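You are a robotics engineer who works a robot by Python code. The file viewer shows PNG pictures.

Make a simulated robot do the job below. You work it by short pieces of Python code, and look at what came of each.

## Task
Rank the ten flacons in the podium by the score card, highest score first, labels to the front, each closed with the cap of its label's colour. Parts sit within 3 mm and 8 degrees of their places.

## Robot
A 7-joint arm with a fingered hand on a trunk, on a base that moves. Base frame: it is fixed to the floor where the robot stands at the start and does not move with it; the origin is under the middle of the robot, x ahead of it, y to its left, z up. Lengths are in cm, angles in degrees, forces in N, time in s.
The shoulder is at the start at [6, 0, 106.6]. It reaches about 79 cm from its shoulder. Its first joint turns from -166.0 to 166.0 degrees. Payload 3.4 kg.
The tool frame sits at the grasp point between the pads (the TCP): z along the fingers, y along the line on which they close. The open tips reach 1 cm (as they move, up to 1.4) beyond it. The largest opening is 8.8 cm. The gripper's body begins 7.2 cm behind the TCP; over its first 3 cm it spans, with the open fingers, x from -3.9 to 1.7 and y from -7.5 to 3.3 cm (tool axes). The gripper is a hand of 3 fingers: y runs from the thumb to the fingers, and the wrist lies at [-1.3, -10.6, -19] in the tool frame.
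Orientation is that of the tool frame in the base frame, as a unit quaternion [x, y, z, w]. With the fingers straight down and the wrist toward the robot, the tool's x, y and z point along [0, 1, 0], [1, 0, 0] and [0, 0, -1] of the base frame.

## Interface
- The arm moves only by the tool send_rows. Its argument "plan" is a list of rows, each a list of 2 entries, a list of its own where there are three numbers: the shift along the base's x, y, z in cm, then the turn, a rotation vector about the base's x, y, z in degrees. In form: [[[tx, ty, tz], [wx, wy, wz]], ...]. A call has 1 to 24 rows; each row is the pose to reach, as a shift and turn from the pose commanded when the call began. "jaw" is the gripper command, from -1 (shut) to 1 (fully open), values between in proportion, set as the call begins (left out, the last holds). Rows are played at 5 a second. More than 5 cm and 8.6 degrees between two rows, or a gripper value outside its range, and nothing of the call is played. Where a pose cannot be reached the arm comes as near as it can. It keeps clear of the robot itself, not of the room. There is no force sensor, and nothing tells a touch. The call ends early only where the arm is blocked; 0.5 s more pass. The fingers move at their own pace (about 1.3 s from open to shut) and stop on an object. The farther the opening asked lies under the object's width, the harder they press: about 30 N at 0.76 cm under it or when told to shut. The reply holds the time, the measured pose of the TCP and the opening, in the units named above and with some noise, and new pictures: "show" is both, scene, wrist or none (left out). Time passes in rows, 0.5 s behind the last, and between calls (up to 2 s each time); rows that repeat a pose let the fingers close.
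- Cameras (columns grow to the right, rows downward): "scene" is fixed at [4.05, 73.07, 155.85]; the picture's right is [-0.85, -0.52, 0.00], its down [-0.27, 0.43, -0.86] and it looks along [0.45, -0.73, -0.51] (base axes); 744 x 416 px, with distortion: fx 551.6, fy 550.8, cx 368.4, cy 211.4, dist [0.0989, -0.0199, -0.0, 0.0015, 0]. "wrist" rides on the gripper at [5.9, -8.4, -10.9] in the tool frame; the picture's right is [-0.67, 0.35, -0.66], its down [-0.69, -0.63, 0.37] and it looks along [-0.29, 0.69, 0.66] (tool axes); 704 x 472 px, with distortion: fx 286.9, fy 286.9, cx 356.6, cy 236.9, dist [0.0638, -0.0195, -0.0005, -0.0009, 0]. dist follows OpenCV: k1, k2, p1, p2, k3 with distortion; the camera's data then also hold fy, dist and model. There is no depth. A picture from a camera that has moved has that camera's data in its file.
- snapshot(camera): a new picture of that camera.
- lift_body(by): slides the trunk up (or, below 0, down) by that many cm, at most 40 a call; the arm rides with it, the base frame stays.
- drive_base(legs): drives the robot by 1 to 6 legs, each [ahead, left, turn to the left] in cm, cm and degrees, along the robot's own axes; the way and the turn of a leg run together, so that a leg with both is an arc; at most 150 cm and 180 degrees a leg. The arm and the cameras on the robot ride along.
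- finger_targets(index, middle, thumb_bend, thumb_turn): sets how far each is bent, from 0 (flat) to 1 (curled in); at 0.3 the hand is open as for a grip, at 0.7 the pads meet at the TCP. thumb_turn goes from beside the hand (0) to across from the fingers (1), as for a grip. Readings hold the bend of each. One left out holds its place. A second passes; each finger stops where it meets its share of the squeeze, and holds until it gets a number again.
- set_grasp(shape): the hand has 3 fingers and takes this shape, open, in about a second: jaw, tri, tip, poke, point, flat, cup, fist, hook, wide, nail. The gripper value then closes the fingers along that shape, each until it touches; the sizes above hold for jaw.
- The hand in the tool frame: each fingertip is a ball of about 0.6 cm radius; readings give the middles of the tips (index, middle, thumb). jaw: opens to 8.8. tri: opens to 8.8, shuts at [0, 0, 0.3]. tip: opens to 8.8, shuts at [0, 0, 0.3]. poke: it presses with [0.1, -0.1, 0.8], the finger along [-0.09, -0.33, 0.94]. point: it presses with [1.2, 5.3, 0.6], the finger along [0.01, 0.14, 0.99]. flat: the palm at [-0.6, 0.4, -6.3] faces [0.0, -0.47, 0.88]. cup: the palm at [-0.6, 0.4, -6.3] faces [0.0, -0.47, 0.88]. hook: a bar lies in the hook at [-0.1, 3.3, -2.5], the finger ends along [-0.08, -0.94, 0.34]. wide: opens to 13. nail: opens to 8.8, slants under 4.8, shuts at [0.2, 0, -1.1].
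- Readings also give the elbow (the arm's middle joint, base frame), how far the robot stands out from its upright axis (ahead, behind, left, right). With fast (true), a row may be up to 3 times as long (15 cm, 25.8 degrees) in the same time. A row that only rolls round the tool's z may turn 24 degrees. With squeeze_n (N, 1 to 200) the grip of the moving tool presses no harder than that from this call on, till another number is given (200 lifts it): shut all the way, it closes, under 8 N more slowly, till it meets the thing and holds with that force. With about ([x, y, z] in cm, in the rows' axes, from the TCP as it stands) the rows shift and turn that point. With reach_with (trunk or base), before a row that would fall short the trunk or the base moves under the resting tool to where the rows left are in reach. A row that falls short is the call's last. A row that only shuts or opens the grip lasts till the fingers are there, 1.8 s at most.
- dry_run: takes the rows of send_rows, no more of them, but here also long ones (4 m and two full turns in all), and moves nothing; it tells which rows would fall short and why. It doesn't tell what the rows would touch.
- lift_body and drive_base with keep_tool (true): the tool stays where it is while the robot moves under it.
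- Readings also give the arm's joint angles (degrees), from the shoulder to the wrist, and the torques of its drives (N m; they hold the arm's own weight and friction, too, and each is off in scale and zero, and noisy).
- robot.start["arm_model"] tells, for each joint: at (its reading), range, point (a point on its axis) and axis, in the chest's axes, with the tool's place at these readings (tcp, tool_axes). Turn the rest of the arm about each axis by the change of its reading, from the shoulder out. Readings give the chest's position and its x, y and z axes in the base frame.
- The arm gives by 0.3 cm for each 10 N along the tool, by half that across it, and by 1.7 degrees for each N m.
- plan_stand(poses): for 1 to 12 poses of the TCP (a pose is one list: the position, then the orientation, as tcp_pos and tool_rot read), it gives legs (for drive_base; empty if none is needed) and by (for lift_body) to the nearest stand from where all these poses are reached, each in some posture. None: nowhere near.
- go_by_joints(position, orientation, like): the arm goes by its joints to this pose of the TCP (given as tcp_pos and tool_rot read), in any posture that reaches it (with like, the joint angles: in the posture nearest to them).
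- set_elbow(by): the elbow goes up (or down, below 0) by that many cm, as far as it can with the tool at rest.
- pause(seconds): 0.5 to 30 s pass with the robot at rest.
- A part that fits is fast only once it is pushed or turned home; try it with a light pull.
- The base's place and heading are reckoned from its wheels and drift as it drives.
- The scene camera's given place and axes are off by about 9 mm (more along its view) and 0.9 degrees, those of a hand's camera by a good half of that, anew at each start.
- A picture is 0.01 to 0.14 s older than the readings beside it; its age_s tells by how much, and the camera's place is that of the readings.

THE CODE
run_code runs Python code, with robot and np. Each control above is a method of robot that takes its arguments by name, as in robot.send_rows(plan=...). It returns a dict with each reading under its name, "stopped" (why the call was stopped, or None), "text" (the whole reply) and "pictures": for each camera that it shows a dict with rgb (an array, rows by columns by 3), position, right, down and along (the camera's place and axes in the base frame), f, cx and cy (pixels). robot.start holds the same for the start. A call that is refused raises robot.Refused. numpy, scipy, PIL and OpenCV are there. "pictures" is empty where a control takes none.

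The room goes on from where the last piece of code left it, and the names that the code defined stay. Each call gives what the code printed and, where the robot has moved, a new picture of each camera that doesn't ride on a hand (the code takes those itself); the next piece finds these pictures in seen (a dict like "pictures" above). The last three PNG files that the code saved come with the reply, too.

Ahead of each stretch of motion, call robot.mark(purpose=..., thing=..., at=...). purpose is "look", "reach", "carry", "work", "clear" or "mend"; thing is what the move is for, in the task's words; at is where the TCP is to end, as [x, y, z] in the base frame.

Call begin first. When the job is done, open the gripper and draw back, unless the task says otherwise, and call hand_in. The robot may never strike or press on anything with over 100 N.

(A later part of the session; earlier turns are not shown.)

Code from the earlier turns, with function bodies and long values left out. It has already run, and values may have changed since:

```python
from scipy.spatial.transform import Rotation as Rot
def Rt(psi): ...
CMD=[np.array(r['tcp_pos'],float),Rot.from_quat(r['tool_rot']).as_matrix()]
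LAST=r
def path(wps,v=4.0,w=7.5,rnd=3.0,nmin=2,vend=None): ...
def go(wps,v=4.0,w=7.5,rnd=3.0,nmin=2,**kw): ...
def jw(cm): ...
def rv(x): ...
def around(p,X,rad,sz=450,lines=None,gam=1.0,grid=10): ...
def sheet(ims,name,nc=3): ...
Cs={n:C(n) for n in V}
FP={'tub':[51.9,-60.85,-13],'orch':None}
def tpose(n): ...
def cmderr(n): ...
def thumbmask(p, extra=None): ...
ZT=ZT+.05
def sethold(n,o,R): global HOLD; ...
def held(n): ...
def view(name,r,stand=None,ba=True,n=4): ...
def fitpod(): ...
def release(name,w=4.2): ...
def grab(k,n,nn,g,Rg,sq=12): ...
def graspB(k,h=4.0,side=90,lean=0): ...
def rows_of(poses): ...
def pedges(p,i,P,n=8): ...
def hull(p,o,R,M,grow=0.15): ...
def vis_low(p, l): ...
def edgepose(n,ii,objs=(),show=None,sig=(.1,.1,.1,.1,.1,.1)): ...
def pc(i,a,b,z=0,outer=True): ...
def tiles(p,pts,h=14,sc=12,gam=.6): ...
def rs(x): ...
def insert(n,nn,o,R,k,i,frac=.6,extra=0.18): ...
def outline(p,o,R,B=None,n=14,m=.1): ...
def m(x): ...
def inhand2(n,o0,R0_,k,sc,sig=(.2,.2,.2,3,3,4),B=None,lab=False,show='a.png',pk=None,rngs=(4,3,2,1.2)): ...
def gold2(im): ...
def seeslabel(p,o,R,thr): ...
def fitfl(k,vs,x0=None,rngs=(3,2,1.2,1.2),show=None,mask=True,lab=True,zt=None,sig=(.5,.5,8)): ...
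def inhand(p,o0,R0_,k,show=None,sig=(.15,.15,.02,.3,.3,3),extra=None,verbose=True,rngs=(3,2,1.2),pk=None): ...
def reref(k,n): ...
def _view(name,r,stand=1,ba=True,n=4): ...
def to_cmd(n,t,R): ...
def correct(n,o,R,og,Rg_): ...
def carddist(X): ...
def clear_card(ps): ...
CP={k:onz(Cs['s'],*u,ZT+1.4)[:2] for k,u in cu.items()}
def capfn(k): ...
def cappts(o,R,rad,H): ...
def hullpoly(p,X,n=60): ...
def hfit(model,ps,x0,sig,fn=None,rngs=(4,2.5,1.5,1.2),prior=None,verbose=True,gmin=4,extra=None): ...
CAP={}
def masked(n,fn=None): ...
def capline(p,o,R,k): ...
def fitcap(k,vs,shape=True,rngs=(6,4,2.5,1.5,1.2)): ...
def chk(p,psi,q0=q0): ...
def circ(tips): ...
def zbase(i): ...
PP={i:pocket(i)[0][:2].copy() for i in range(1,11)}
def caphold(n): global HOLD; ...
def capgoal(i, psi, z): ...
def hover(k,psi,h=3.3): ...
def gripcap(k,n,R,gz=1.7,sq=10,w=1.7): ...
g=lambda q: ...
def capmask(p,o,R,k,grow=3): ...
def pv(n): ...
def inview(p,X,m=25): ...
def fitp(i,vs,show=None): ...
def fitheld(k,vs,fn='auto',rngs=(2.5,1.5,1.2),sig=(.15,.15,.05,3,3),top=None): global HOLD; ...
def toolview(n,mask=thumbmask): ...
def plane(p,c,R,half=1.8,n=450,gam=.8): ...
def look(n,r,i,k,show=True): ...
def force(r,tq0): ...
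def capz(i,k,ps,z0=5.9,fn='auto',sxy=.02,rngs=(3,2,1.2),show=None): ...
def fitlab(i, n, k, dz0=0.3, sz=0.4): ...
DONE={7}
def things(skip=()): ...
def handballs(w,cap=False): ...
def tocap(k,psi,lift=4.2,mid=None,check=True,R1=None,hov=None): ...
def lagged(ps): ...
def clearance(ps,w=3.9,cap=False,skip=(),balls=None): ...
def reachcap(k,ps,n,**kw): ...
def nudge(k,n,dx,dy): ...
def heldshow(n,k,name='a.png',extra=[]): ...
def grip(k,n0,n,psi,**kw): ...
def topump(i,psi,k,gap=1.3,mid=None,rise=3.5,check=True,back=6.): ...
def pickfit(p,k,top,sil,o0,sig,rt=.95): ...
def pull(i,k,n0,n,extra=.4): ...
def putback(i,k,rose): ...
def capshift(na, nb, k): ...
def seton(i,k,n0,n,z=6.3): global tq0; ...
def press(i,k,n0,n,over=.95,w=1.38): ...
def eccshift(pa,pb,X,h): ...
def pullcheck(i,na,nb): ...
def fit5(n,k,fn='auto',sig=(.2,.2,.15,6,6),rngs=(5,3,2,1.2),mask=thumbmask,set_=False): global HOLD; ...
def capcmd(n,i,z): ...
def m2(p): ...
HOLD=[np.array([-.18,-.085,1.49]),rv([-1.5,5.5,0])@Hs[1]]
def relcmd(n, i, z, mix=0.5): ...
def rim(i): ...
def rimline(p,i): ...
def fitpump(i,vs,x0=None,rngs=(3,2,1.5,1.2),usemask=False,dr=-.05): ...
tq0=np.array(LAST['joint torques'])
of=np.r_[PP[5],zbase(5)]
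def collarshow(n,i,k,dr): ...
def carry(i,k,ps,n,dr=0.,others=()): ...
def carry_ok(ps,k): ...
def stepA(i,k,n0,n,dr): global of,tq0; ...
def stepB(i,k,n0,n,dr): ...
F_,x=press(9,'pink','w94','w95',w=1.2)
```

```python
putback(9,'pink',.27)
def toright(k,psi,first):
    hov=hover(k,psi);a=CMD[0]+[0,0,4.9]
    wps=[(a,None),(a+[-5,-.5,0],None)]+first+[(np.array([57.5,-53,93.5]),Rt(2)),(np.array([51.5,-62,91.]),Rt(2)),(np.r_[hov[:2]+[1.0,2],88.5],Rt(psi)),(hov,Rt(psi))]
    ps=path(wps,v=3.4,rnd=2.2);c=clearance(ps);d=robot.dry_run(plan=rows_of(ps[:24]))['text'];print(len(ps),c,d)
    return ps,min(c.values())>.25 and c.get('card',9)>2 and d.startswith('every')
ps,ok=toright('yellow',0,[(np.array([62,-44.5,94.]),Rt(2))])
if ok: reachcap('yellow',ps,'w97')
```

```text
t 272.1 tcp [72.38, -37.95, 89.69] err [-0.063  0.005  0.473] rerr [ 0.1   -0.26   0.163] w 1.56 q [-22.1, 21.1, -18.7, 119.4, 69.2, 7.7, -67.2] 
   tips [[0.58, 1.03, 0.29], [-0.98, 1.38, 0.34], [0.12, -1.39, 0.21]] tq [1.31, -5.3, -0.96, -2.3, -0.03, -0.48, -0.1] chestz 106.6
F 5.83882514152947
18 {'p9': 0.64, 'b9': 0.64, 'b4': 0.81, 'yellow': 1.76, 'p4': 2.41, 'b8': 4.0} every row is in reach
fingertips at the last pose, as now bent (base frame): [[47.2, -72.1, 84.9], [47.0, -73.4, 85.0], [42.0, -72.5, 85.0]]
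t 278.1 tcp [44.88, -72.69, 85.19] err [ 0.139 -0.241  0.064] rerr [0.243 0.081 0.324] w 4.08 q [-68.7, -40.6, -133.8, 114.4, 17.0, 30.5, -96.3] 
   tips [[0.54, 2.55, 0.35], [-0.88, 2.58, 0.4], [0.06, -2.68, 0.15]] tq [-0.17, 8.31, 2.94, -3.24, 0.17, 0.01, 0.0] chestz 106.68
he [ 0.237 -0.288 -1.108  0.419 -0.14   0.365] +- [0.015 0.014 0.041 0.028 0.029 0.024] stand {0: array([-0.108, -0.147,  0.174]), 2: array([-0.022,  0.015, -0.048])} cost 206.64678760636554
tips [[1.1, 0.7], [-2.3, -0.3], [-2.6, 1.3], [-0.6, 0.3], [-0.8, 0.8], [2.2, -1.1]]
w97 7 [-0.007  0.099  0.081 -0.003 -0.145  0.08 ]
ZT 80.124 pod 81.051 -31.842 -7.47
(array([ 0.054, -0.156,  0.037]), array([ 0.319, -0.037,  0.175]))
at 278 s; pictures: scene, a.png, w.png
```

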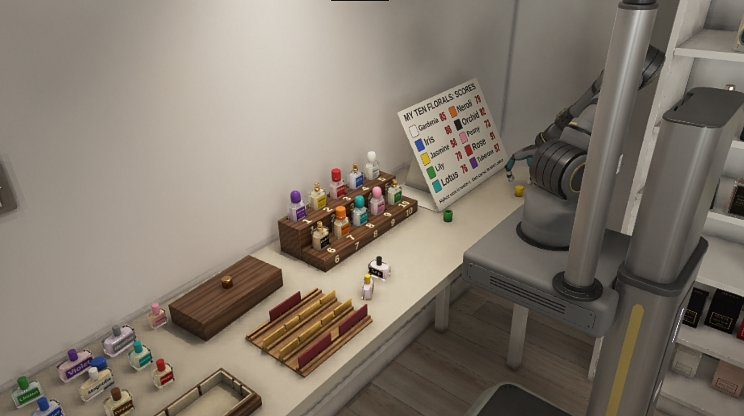

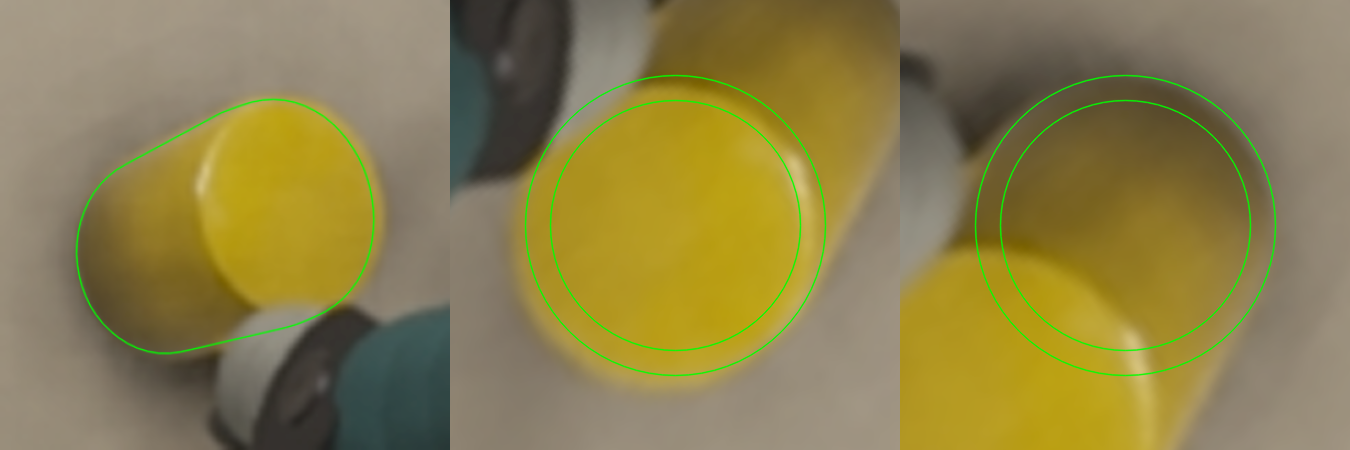

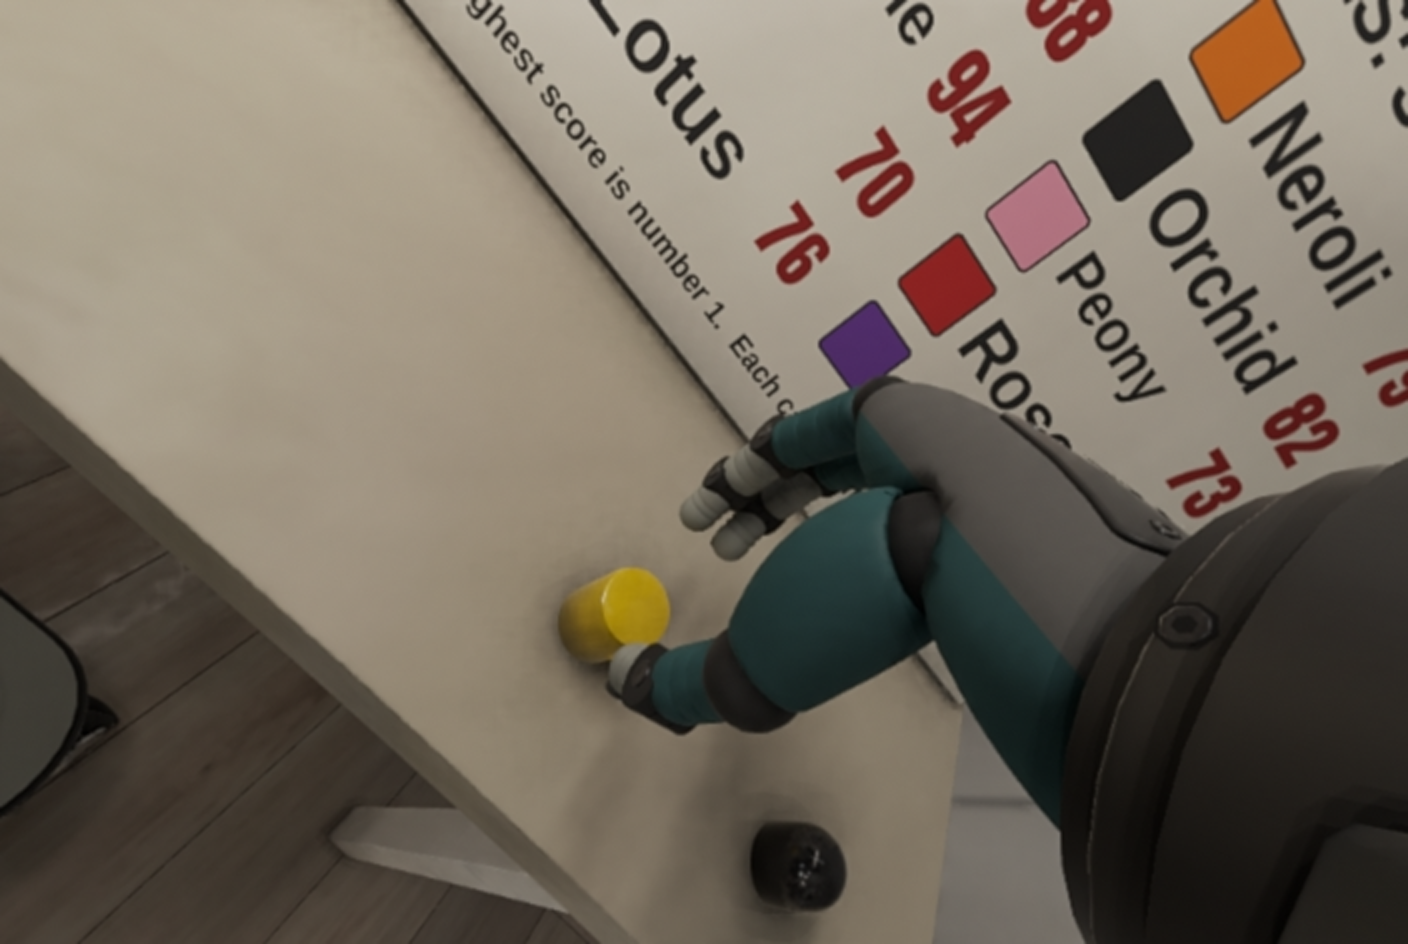

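```python
CAP['yellow']=dict(rad=np.array([1.2,1.2,1.2,1.2,1.2,1.2,1.16]),H=2.72);nudge('yellow','w97',-.01,-.01)
t,Rw=tpose('w97');q=toolview('w97')
ref=[around(Cs['w97'],np.r_[CP['yellow'],ZT+1.4],2.6,450,[capline(Cs['w97'],np.r_[CP['yellow'],ZT],np.eye(3),'yellow')],gam=.8,grid=0)]+[plane(q,Rw.T@(np.r_[CP['yellow'],ZT+z]-t),np.eye(3)) for z in (2.72,0)]
grip('yellow','w97','w98',0,gz=1.75,w=1.7)
HOLD[0][0]+=.17;heldshow('w98','yellow','a.png',ref)
```

```text
t 280.9 tcp [44.76, -72.31, 81.76] err [0.057 0.131 0.083] rerr [0.371 0.126 0.232] w 1.88 q [-69.9, -46.4, -135.9, 113.9, 14.7, 26.3, -97.9] 
   tips [[0.49, 1.31, 0.27], [-0.93, 1.49, 0.25], [0.03, -1.7, 0.23]] tq [-0.11, 8.93, 3.53, -2.9, 0.21, 0.1, 0.02] chestz 106.68
he [ 0.238 -0.289 -1.107  0.418 -0.14   0.363] +- [0.015 0.014 0.041 0.028 0.029 0.024] stand {0: array([-0.108, -0.143,  0.171]), 2: array([-0.021,  0.019, -0.048])} cost 208.66013268402304
tips [[1.2, 0.7], [-2.3, -0.3], [-2.6, 1.3], [-0.6, 0.3], [-0.8, 0.8], [2.2, -1.1]]
w98 8 [ 0.004  0.034  0.013 -0.059 -0.026  0.056]
ZT 80.123 pod 81.053 -31.837 -7.47
(array([-0.089, -0.031,  0.173]), array([0.346, 0.05 , 0.234])) (array([-0.409, -0.093]), np.float64(1.6662048828655514), array([ 57.338, 108.213, -74.716])) [0.64, 0.62, 0.6, 1.0]
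HOLD [-0.415 -0.093  1.726] [-0.005 -0.218  0.164]
at 281 s; pictures: scene, a.png
```

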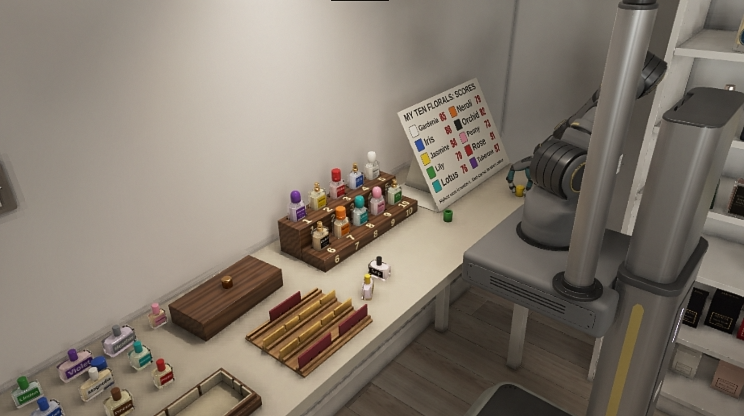

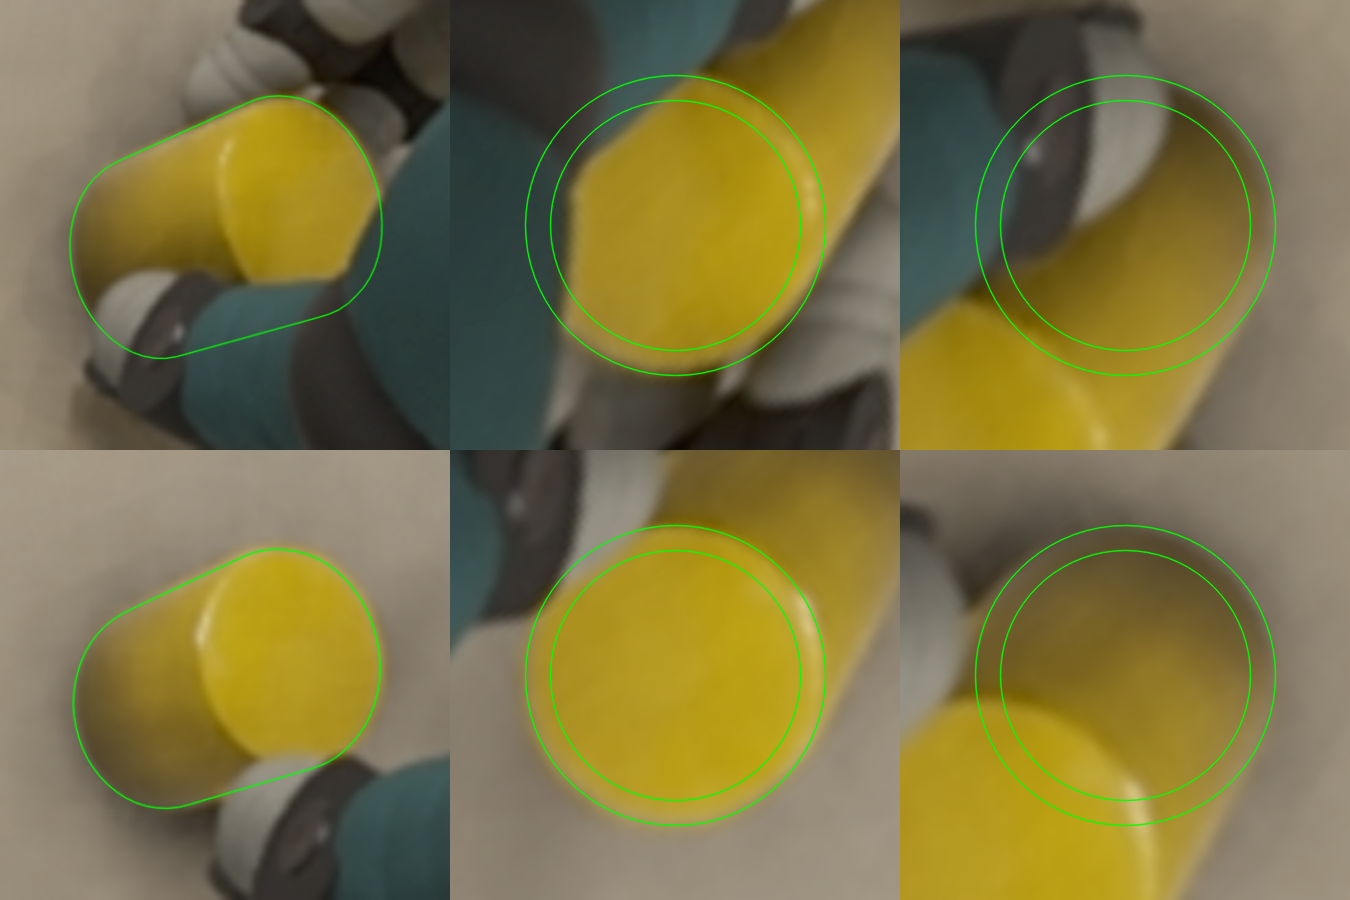

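```python
HOLD[0][:]=[-.25,-.1,1.726]
ims=fitpump(2,['w83','w84','w50','w53','w72','w73'],dr=-.07);sheet(ims,'b.png',3)
mid=[(np.array([51.5,-62,90]),Rt(3)),(np.array([57.5,-52.5,93.5]),Rt(4)),(np.array([65,-40,97.5]),Rt(6))]
ps=topump(2,10,'yellow',rise=4.5,mid=mid,check=False)
if carry_ok(ps,'yellow'): r=carry(2,'yellow',ps,'w99',-.06,['w83','w84','w50','w53'])
```

```text
fit [ 81.864 -24.542   0.067  -0.106  -0.092  -0.066  -0.102  -0.018  -0.02 ] 
  sd [0.004 0.004 0.003 0.009 0.007 0.009 0.012 0.005 0.004] n 275 / 288 med 0.22
2 off centre [-0.144 -0.056]
rows 22 {'table': -0.2, 'p2': 0.98, 'p3': 1.97, 'b2': 3.33, 'b3': 4.13, 'wall': 4.18}
every row is in reach
fingertips at the last pose, as now bent (base frame): [[83.2, -23.5, 98.0], [83.6, -24.8, 98.0], [80.3, -24.5, 98.1]]
t 286.2 tcp [82.19, -24.29, 98.22] err [ 0.209 -0.09   0.01 ] rerr [ 0.036 -0.102  0.139] w 1.78 q [-41.0, 34.5, -28.8, 82.9, 27.2, 30.6, -14.7] 
   tips [[0.49, 1.32, 0.42], [-1.02, 1.57, 0.33], [0.03, -1.7, 0.23]] tq [-0.05, -11.64, -1.37, -4.79, 0.13, -0.5, 0.0] chestz 106.71
he [ 0.238 -0.287 -1.11   0.424 -0.14   0.363] +- [0.015 0.014 0.041 0.028 0.029 0.024] stand {0: array([-0.108, -0.145,  0.173]), 2: array([-0.023,  0.017, -0.047])} cost 211.5693476937874
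tips [[1.1, 0.7], [-2.3, -0.3], [-2.6, 1.3], [-0.6, 0.3], [-0.8, 0.8], [2.2, -1.1]]
w99 5 [-0.034 -0.015  0.07  -0.001  0.045 -0.011]
ZT 80.123 pod 81.052 -31.837 -7.46
(array([ 0.129, -0.137,  0.208]), array([ 0.159, -0.091, -0.01 ])) (array([-0.516, -0.072]), np.float64(1.7173648949780314), array([ 54.137, 107.062, -71.458]))
fit [ 81.825 -24.517  -0.002  -0.041] 
  sd [0.024 0.013 0.04  0.006] n 27 / 48 med 0.09
2 off centre [-0.185 -0.037]
fit [ 81.823 -24.518   0.072  -0.033  -0.104  -0.093  -0.066  -0.099] 
  sd [0.007 0.004 0.003 0.005 0.008 0.008 0.009 0.011] n 210 / 240 med 0.22
2 off centre [-0.186 -0.039]
pump single [ 81.825 -24.517] joint [ 81.823 -24.518] before [ 81.864 -24.542]
at 286 s; pictures: scene, b.png, a.png
```

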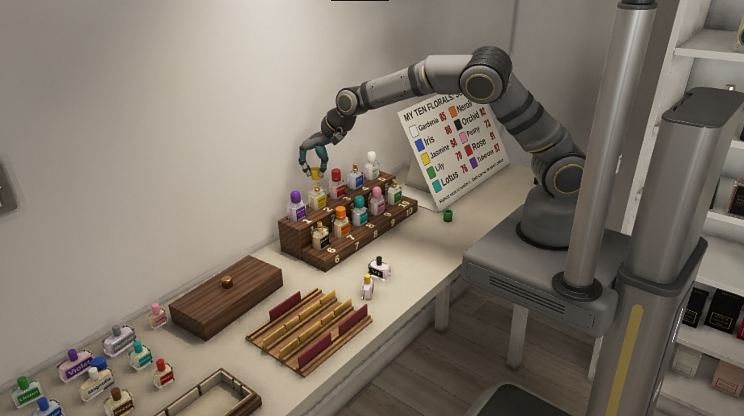

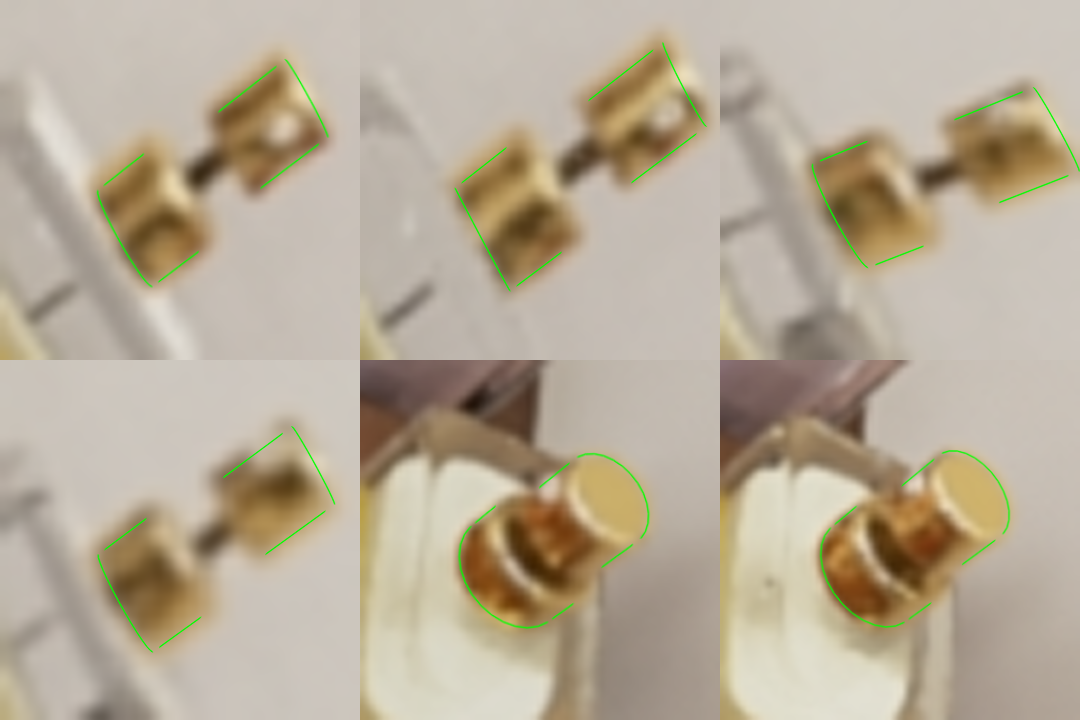

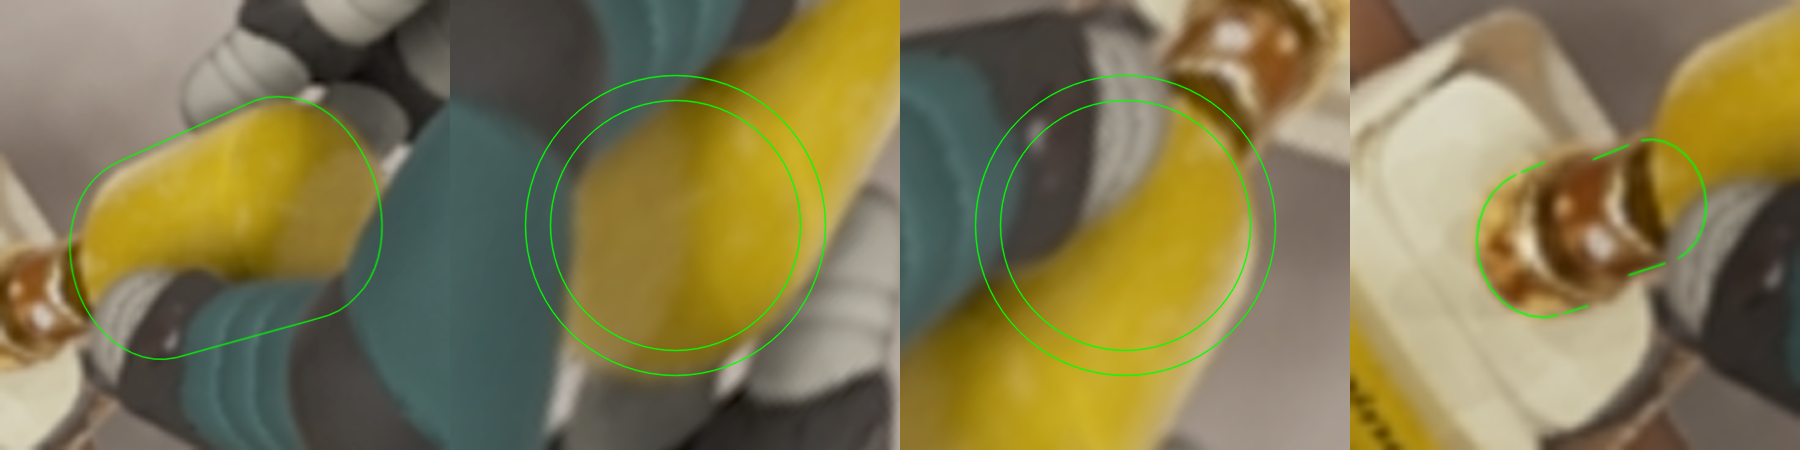

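```python
HOLD[0][:]=[-.36,-.06,1.726];PP[2]=np.array([81.84,-24.525]);FP['jas'][:2]=PP[2]
stepA(2,'yellow','w99','w100',-.035)
```

```text
[-0.121  0.129 -0.743] [-0.159  0.091  0.   ]
t 287.7 tcp [81.88, -24.03, 96.18] err [0.02  0.041 0.063] rerr [ 0.065  0.364 -0.022] w 1.66 q [-40.7, 35.9, -27.6, 84.4, 27.7, 28.0, -15.1] 
   tips [[0.56, 1.23, 0.44], [-0.85, 1.52, 0.33], [0.09, -1.73, 0.3]] tq [0.01, -11.47, -1.55, -4.99, 0.07, -0.42, 0.04] chestz 106.71
F 0.009117755700524704
he [ 0.238 -0.287 -1.11   0.424 -0.139  0.363] +- [0.015 0.014 0.04  0.028 0.029 0.024] stand {0: array([-0.108, -0.145,  0.173]), 2: array([-0.022,  0.018, -0.047])} cost 212.2891445714507
tips [[1.1, 0.7], [-2.3, -0.3], [-2.6, 1.3], [-0.6, 0.3], [-0.8, 0.8], [2.2, -1.1]]
w100 5 [ 0.004  0.006 -0.004  0.014 -0.01  -0.038]
ZT 80.123 pod 81.053 -31.838 -7.47
foot [0.03  0.075 6.969] (array([ 0.02 , -0.016,  0.209]), array([ 0.023,  0.323, -0.051]))
at 288 s; pictures: scene, a.png
```

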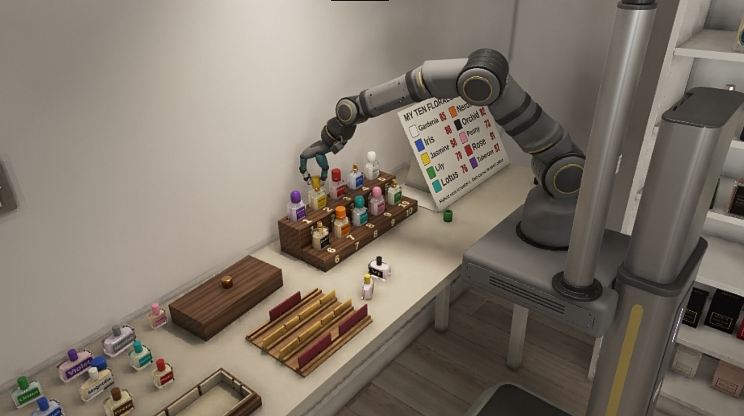

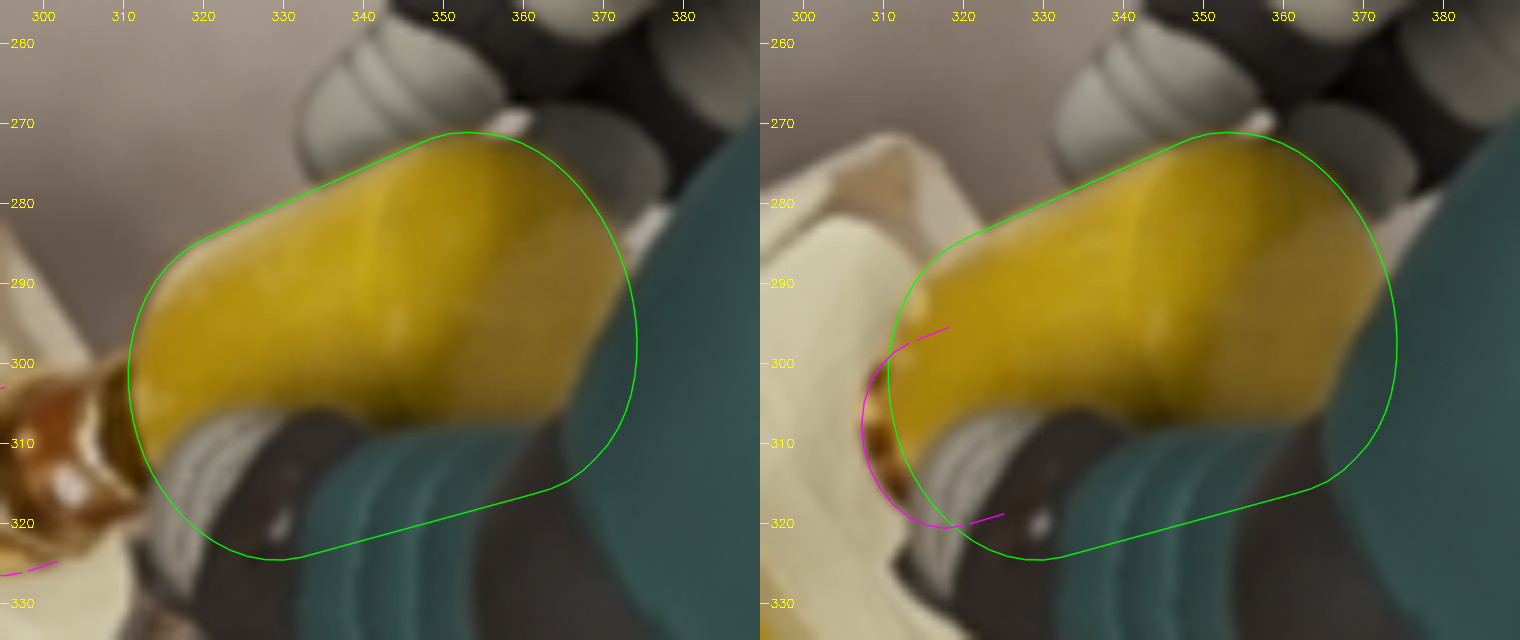

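```python
def stepB(i,k,n0,n,dr,mix=.7):
    c1=relcmd(n0,i,6.9,mix=mix);c2=relcmd(n0,i,6.3,mix=mix);print(c1[0]-CMD[0])
    r=go([c1,c2],v=.3,rnd=.03);print('F',force(r,tq0))
    view(n,r);print('foot',held(n)[0]-of,cmderr(n))
    sheet([collarshow(m,i,k,dr) for m in(n0,n)],'a.png',2)
stepB(2,'yellow','w100','w101',-.035)
```

```text
[-0.018 -0.058 -0.081]
t 289.1 tcp [81.88, -24.22, 95.73] err [ 0.038 -0.09   0.295] rerr [-0.015  0.133  0.066] w 1.89 q [-40.1, 35.8, -26.7, 85.7, 28.4, 26.2, -16.1] 
   tips [[0.5, 1.19, 0.31], [-0.9, 1.41, 0.32], [-0.02, -1.71, 0.25]] tq [0.28, -9.0, -1.17, -3.32, -0.06, -0.07, 0.0] chestz 106.72
F 4.494999746341216
he [ 0.238 -0.286 -1.112  0.428 -0.139  0.362] +- [0.015 0.014 0.04  0.028 0.029 0.024] stand {0: array([-0.111, -0.147,  0.175]), 2: array([-0.023,  0.017, -0.047])} cost 215.41063688649837
tips [[1.1, 0.7], [-2.3, -0.3], [-2.6, 1.3], [-0.6, 0.3], [-0.8, 0.8], [2.2, -1.1]]
w101 5 [-0.016 -0.057  0.063 -0.013  0.016 -0.066]
ZT 80.123 pod 81.056 -31.837 -7.45
foot [-0.029 -0.058  6.433] (array([-0.036, -0.098,  0.356]), array([ 0.106,  0.223, -0.038]))
at 289 s; pictures: scene, a.png
```

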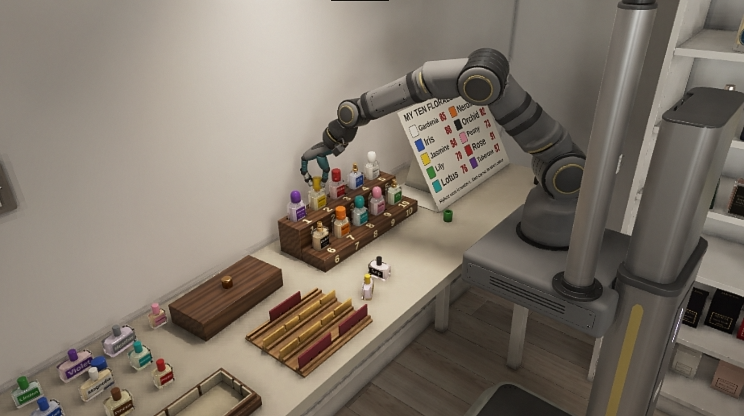

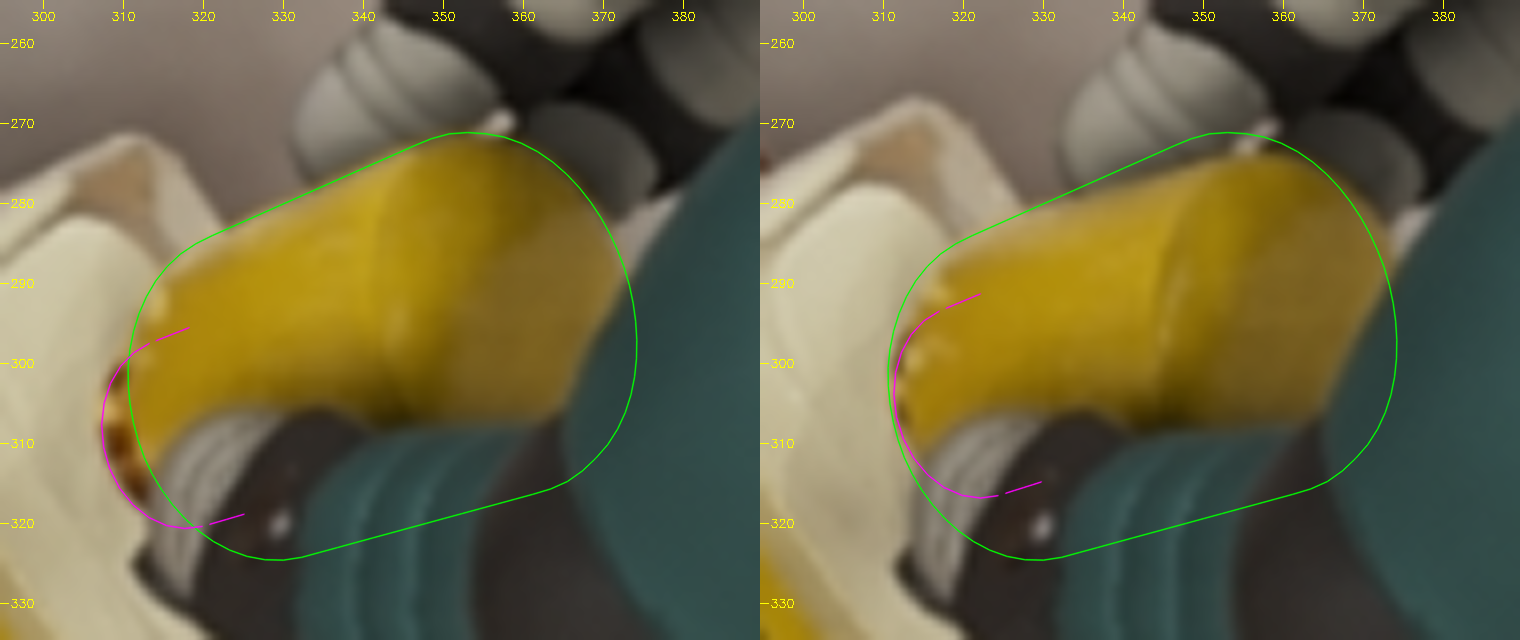

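```python
o,_=held('w100')
xa=pickfit(Cs['w100'],'yellow',[(345.5,277.5),(341.5,284),(340.3,291),(340.8,298),(343,305),(355,271.3),(363,274.5),(369,281)],[(323,283.3),(335,278),(345,273.5),(311.3,303),(312.8,311)],o,np.array([.1,.1,.03,5,5]),rt=1.18)
o,_=held('w101')
xb=pickfit(Cs['w101'],'yellow',[(349,279),(345.3,286),(343.7,293),(343.8,300),(345.5,307),(360,274),(366,277),(371,283)],[(323,283),(335,278.5),(345,275.5),(355,273.5),(312.5,303),(314,311)],o+[0,0,.1],np.array([.1,.1,.08,8,8]),rt=1.18)
print(o+[0,0,.1]+xb[:3]-of,rv([xb[3],xb[4],0])[:,2])
```

```text
[ 0.06  -0.016  0.007  0.48  -2.194] sd [0.03  0.022 0.028 0.466 0.512] rms 0.47529693148510194
[ 0.068  0.    -0.027  4.503 -3.08 ] sd [0.046 0.024 0.057 0.481 0.531] rms 0.5388229745345543
[ 0.039 -0.058  6.506] [-0.054 -0.078  0.995]
at 289 s; pictures: none, as the robot has not moved
```

```python
robot.mark(purpose='mend',thing='yellow cap',at=(CMD[0]+[0,.2,-.1]).round(1).tolist())
o=of+[-.02,-.045,6.5];R=rv([4.0,-.8,0]);sethold('w101',o,R)
t,Rw=tpose('w101');Rl=R.T
d=Rl@(t-o)+o-t+[0.02,.115,0]
c0=(CMD[0]+[0,0,.35],CMD[1]);c1=(CMD[0]+d+[0,0,.42],Rl@CMD[1]);c2=(CMD[0]+d+[0,0,-.2],Rl@CMD[1]);print(d)
r=go([c0,c1,c2],v=.3,w=2.5,rnd=.03);print('F',force(r,tq0))
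view('w102',r);print('foot',held('w102')[0]-of,cmderr('w102'))
sheet([collarshow(m,2,'yellow',-.035) for m in('w101','w102')],'a.png',2)
```

```text
HOLD [-0.348 -0.049  1.659] [-1.062  3.63   9.958]
[ 0.043  0.23  -0.028]
t 291.2 tcp [81.84, -23.83, 95.39] err [-0.045  0.07   0.183] rerr [0.085 0.214 0.05 ] w 1.82 q [-44.3, 38.2, -30.8, 83.4, 24.2, 28.2, -11.5] 
   tips [[0.49, 1.2, 0.4], [-0.91, 1.55, 0.3], [-0.02, -1.71, 0.25]] tq [-0.08, -11.27, -1.78, -5.03, 0.08, -0.4, 0.03] chestz 106.71
F 0.13500444858061986
he [ 0.238 -0.285 -1.111  0.427 -0.141  0.359] +- [0.015 0.013 0.04  0.028 0.029 0.024] stand {0: array([-0.11 , -0.148,  0.173]), 2: array([-0.023,  0.016, -0.047])} cost 218.1468637648508
tips [[1.1, 0.7], [-2.3, -0.3], [-2.6, 1.3], [-0.6, 0.3], [-0.8, 0.9], [2.2, -1.0]]
w102 5 [ 0.092 -0.018  0.034 -0.028 -0.032  0.057]
ZT 80.123 pod 81.053 -31.833 -7.46
foot [0.039 0.173 6.132] (array([0.001, 0.006, 0.188]), array([ 0.084,  0.143, -0.088]))
at 291 s; pictures: scene, a.png
```

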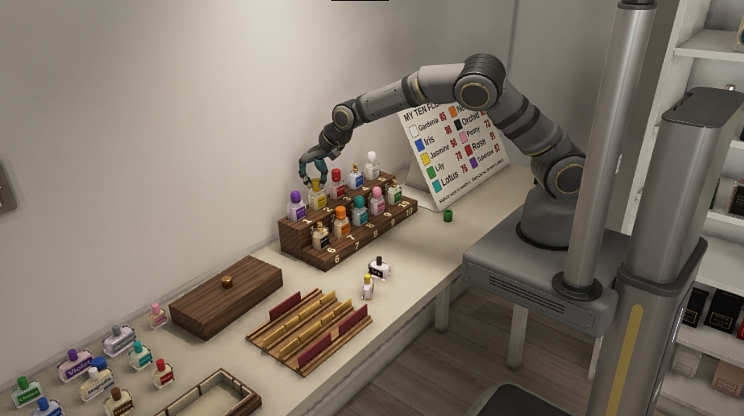

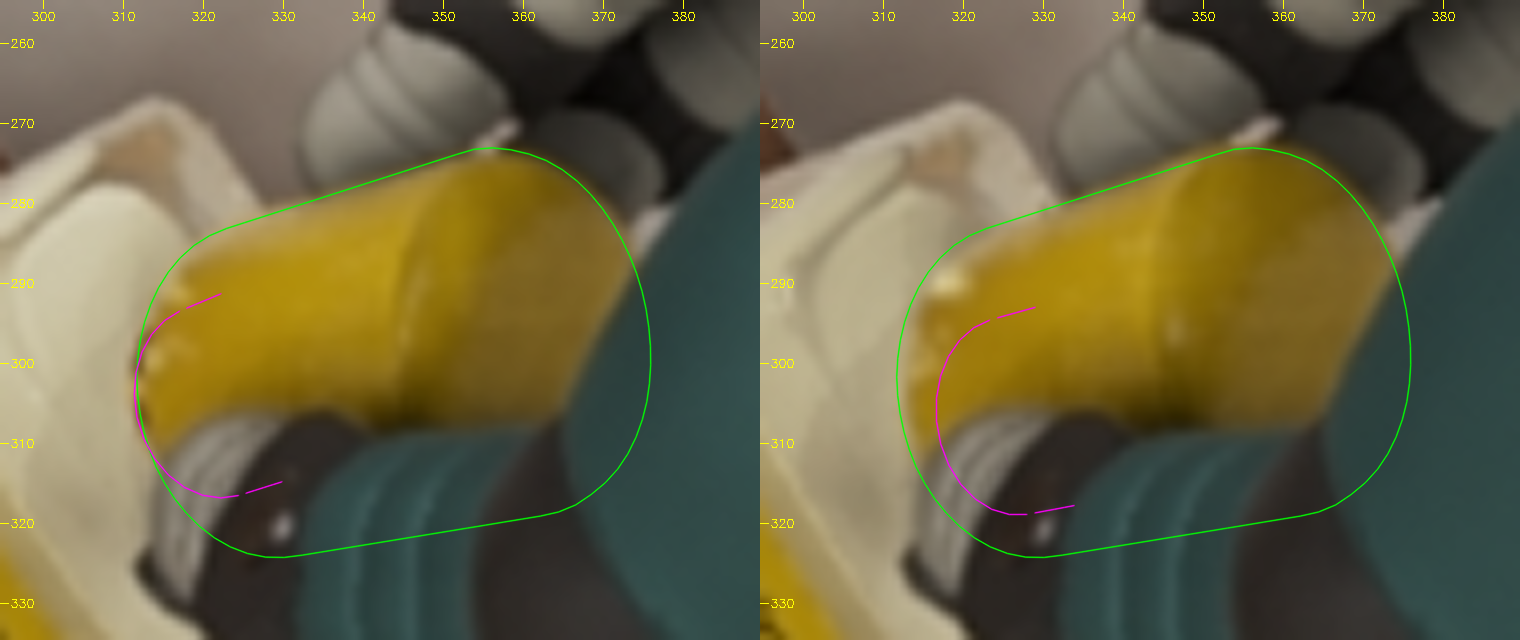

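```python
def press(i,k,n0,n,over=.95,w=1.38,dxy=(0,0)):
    o,_=held(n0);d=o[2]-zbase(i)-5.9+over
    robot.mark(purpose='work',thing=k+' cap',at=(CMD[0]-[0,0,d-over]).round(1).tolist())
    r=go([(CMD[0]+[dxy[0],dxy[1],-d],None)],v=.35,jaw=jw(w),squeeze_n=22);F_=force(r,tq0);print('F',F_)
    view(n,r);print(cmderr(n))
    x,im=capz(i,k,[masked(n,thumbmask)],z0=5.95);sheet(im,'b.png');return F_,x
fitfl('jas',[pv('w99'),pv('w72')],x0=FP['jas'],zt=zbase(2),mask=False,sig=(.02,.02,4))
F_,x=press(2,'yellow','w102','w103',w=1.3,dxy=(0,-.05))
if F_>8 and x[2]<6.25:
    d=pull(2,'yellow','w103','w104',.35);pullcheck(2,'w103','w104')
```

```text
fit [ 81.882 -24.519  -6.963   1.695   4.284   1.466   1.343   7.828] 
  sd [0.006 0.004 0.195 0.021 0.018 0.005 0.008 0.011] n 131 / 156 med 0.23
t 292.7 tcp [81.89, -23.9, 94.84] err [0.005 0.05  0.818] rerr [ 0.217 -0.347 -0.02 ] w 1.67 q [-43.9, 38.6, -30.2, 84.0, 24.6, 26.8, -11.9] 
   tips [[0.6, 1.02, 0.27], [-0.97, 1.36, 0.24], [0.01, -1.53, 0.23]] tq [0.74, -4.83, -0.74, -0.51, -0.25, 0.74, -0.05] chestz 106.67
F 12.153399395502268
he [ 0.239 -0.285 -1.113  0.428 -0.14   0.36 ] +- [0.015 0.013 0.04  0.028 0.029 0.024] stand {0: array([-0.108, -0.147,  0.173]), 2: array([-0.023,  0.017, -0.047])} cost 220.61075326904702
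tips [[1.1, 0.7], [-2.3, -0.3], [-2.6, 1.3], [-0.6, 0.3], [-0.8, 0.9], [2.2, -1.0]]
w103 5 [ 0.006  0.06   0.025  0.035  0.003 -0.037]
ZT 80.125 pod 81.052 -31.834 -7.45
(array([-0.047,  0.009,  0.888]), array([ 0.262, -0.277, -0.035]))
hfit [0.007 0.008 5.997 0.012] sd [0.019 0.017 0.027 0.015] n 17 med 0.28
t 294.8 tcp [81.89, -24.11, 95.26] err [ 0.005 -0.16   0.101] rerr [ 0.187 -0.021  0.057] w 1.59 q [-45.6, 38.4, -32.7, 83.9, 26.7, 28.4, -13.3] 
   tips [[0.55, 1.1, 0.32], [-1.01, 1.48, 0.26], [0.04, -1.52, 0.23]] tq [-0.14, -12.05, -2.0, -4.96, 0.05, -0.55, -0.03] chestz 106.57
F -0.8472070919660774
he [ 0.239 -0.285 -1.113  0.426 -0.14   0.36 ] +- [0.015 0.013 0.04  0.028 0.029 0.023] stand {0: array([-0.107, -0.147,  0.172]), 2: array([-0.022,  0.017, -0.047])} cost 222.42980953304095
tips [[1.1, 0.8], [-2.3, -0.3], [-2.6, 1.3], [-0.6, 0.3], [-0.8, 0.9], [2.2, -1.0]]
w104 5 [ 0.069  0.033 -0.023  0.018 -0.042 -0.001]
ZT 80.126 pod 81.050 -31.833 -7.45
rise of tool [-0.04  -0.069  0.449]
fit [ 81.625 -24.407  -7.586   0.479] 
  sd [0.029 0.024 0.33  0.056] n 40 / 40 med 0.14
fit [ 81.605 -24.455  -8.667   0.648] 
  sd [0.029 0.025 0.358 0.058] n 40 / 40 med 0.22
flacon rose [-0.02  -0.048 -1.081  0.169]
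2 {'number': (-0.013, 0.995), 'label': (0.169, 0.924), 'cap': (0.29, 0.957)}
at 295 s; pictures: scene, b.png, a.png
```

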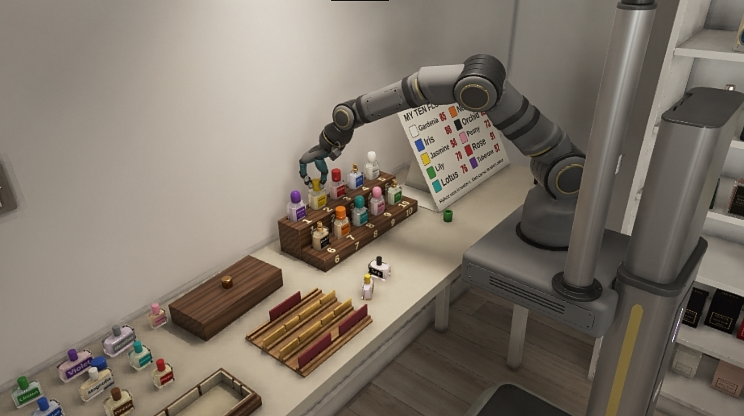

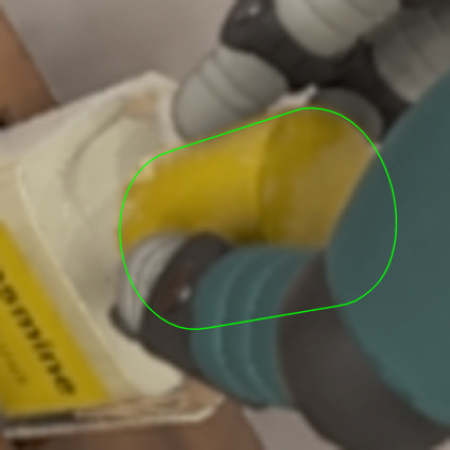

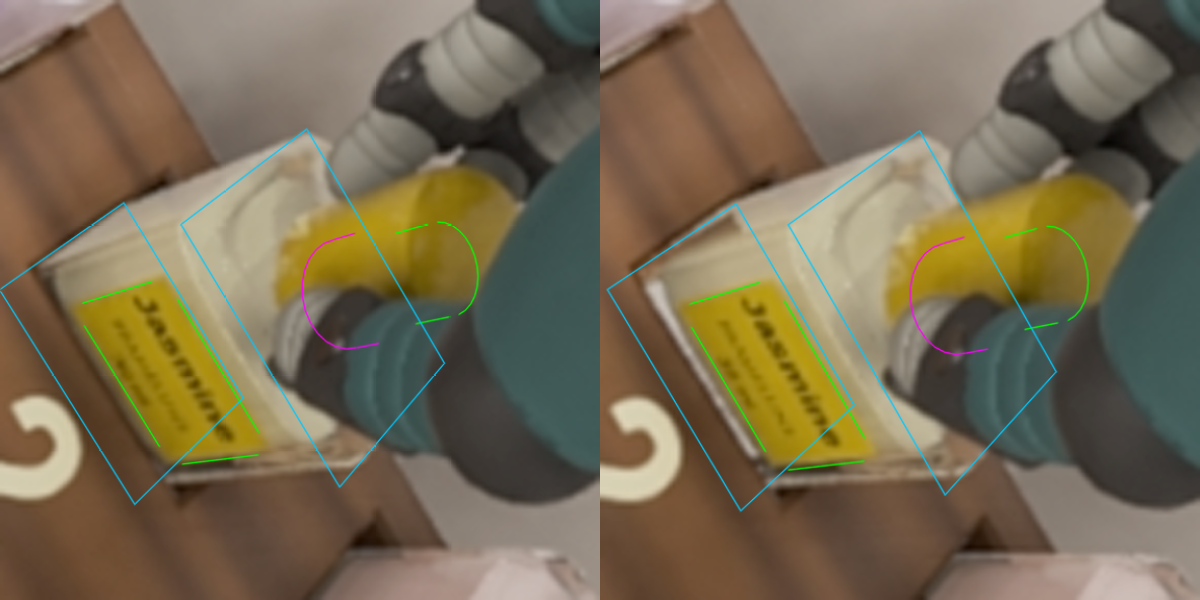

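```python
def putback(i,k,rose,dxy=(0,0)):
    r=go([(CMD[0]+[dxy[0],dxy[1],-(rose+.2)],None)],v=.6);print('F',force(r,tq0))
    release(k+' cap',3.9);DONE.add(i)
putback(2,'yellow',.3,(.08,.04))
hov=hover('black',-10);a=CMD[0]+[0,0,4.9]
wps=[(a,None),(a+[-5,-1.5,0],None),(np.array([65,-40,97.]),Rt(5)),(np.array([57,-53,94]),Rt(2)),(np.array([49.5,-66,91.5]),Rt(-3)),(np.r_[hov[:2]+[1.0,2.3],88.5],Rt(-9)),(hov,Rt(-10))]
ps=path(wps,v=3.8,rnd=2.2);c=clearance(ps);d=robot.dry_run(plan=rows_of(ps[:24]))['text'];print(len(ps),c,d,clear_card(ps))
if min(c.values())>.25 and clear_card(ps)>2 and d.startswith('every'): reachcap('black',ps,'w105')
```

```text
t 295.6 tcp [81.84, -23.78, 94.96] err [-0.125  0.13   0.301] rerr [-0.062  0.039  0.056] w 1.58 q [-45.5, 38.9, -32.5, 83.7, 26.8, 28.0, -13.3] 
   tips [[0.58, 0.97, 0.32], [-1.01, 1.48, 0.26], [0.04, -1.52, 0.23]] tq [0.57, -9.3, -1.42, -4.13, 0.03, -0.28, 0.03] chestz 106.58
F 3.3767985920343553
23 {'p2': 0.57, 'b2': 0.73, 'black': 1.76, 'b1': 3.21, 'p3': 3.6, 'p1': 3.99} every row is in reach
fingertips at the last pose, as now bent (base frame): [[45.0, -82.8, 84.9], [44.6, -84.2, 84.9], [39.8, -82.4, 85.0]] 4.984526448318915
t 302.7 tcp [42.38, -82.91, 85.15] err [ 0.027 -0.133  0.024] rerr [ 0.309 -0.19   0.022] w 3.9 q [-66.1, -57.5, -127.6, 91.7, -9.3, 36.9, -72.5] 
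   tips [[0.45, 2.52, 0.34], [-1.05, 2.51, 0.37], [0.01, -2.59, 0.08]] tq [-0.25, 11.06, 4.55, -2.89, 0.24, -0.19, 0.05] chestz 106.65
he [ 0.239 -0.285 -1.113  0.426 -0.139  0.36 ] +- [0.015 0.013 0.04  0.028 0.029 0.023] stand {0: array([-0.107, -0.147,  0.172]), 2: array([-0.022,  0.017, -0.047])} cost 222.6913880353685
tips [[1.1, 0.8], [-2.3, -0.3], [-2.6, 1.3], [-0.6, 0.3], [-0.8, 0.9], [2.2, -1.0]]
w105 2 [ 0.007 -0.002  0.003  0.021 -0.002 -0.012]
ZT 80.126 pod 81.050 -31.833 -7.46
(array([-0.098, -0.115,  0.168]), array([ 0.167, -0.156,  0.003]))
at 303 s; pictures: scene, a.png, w.png
```

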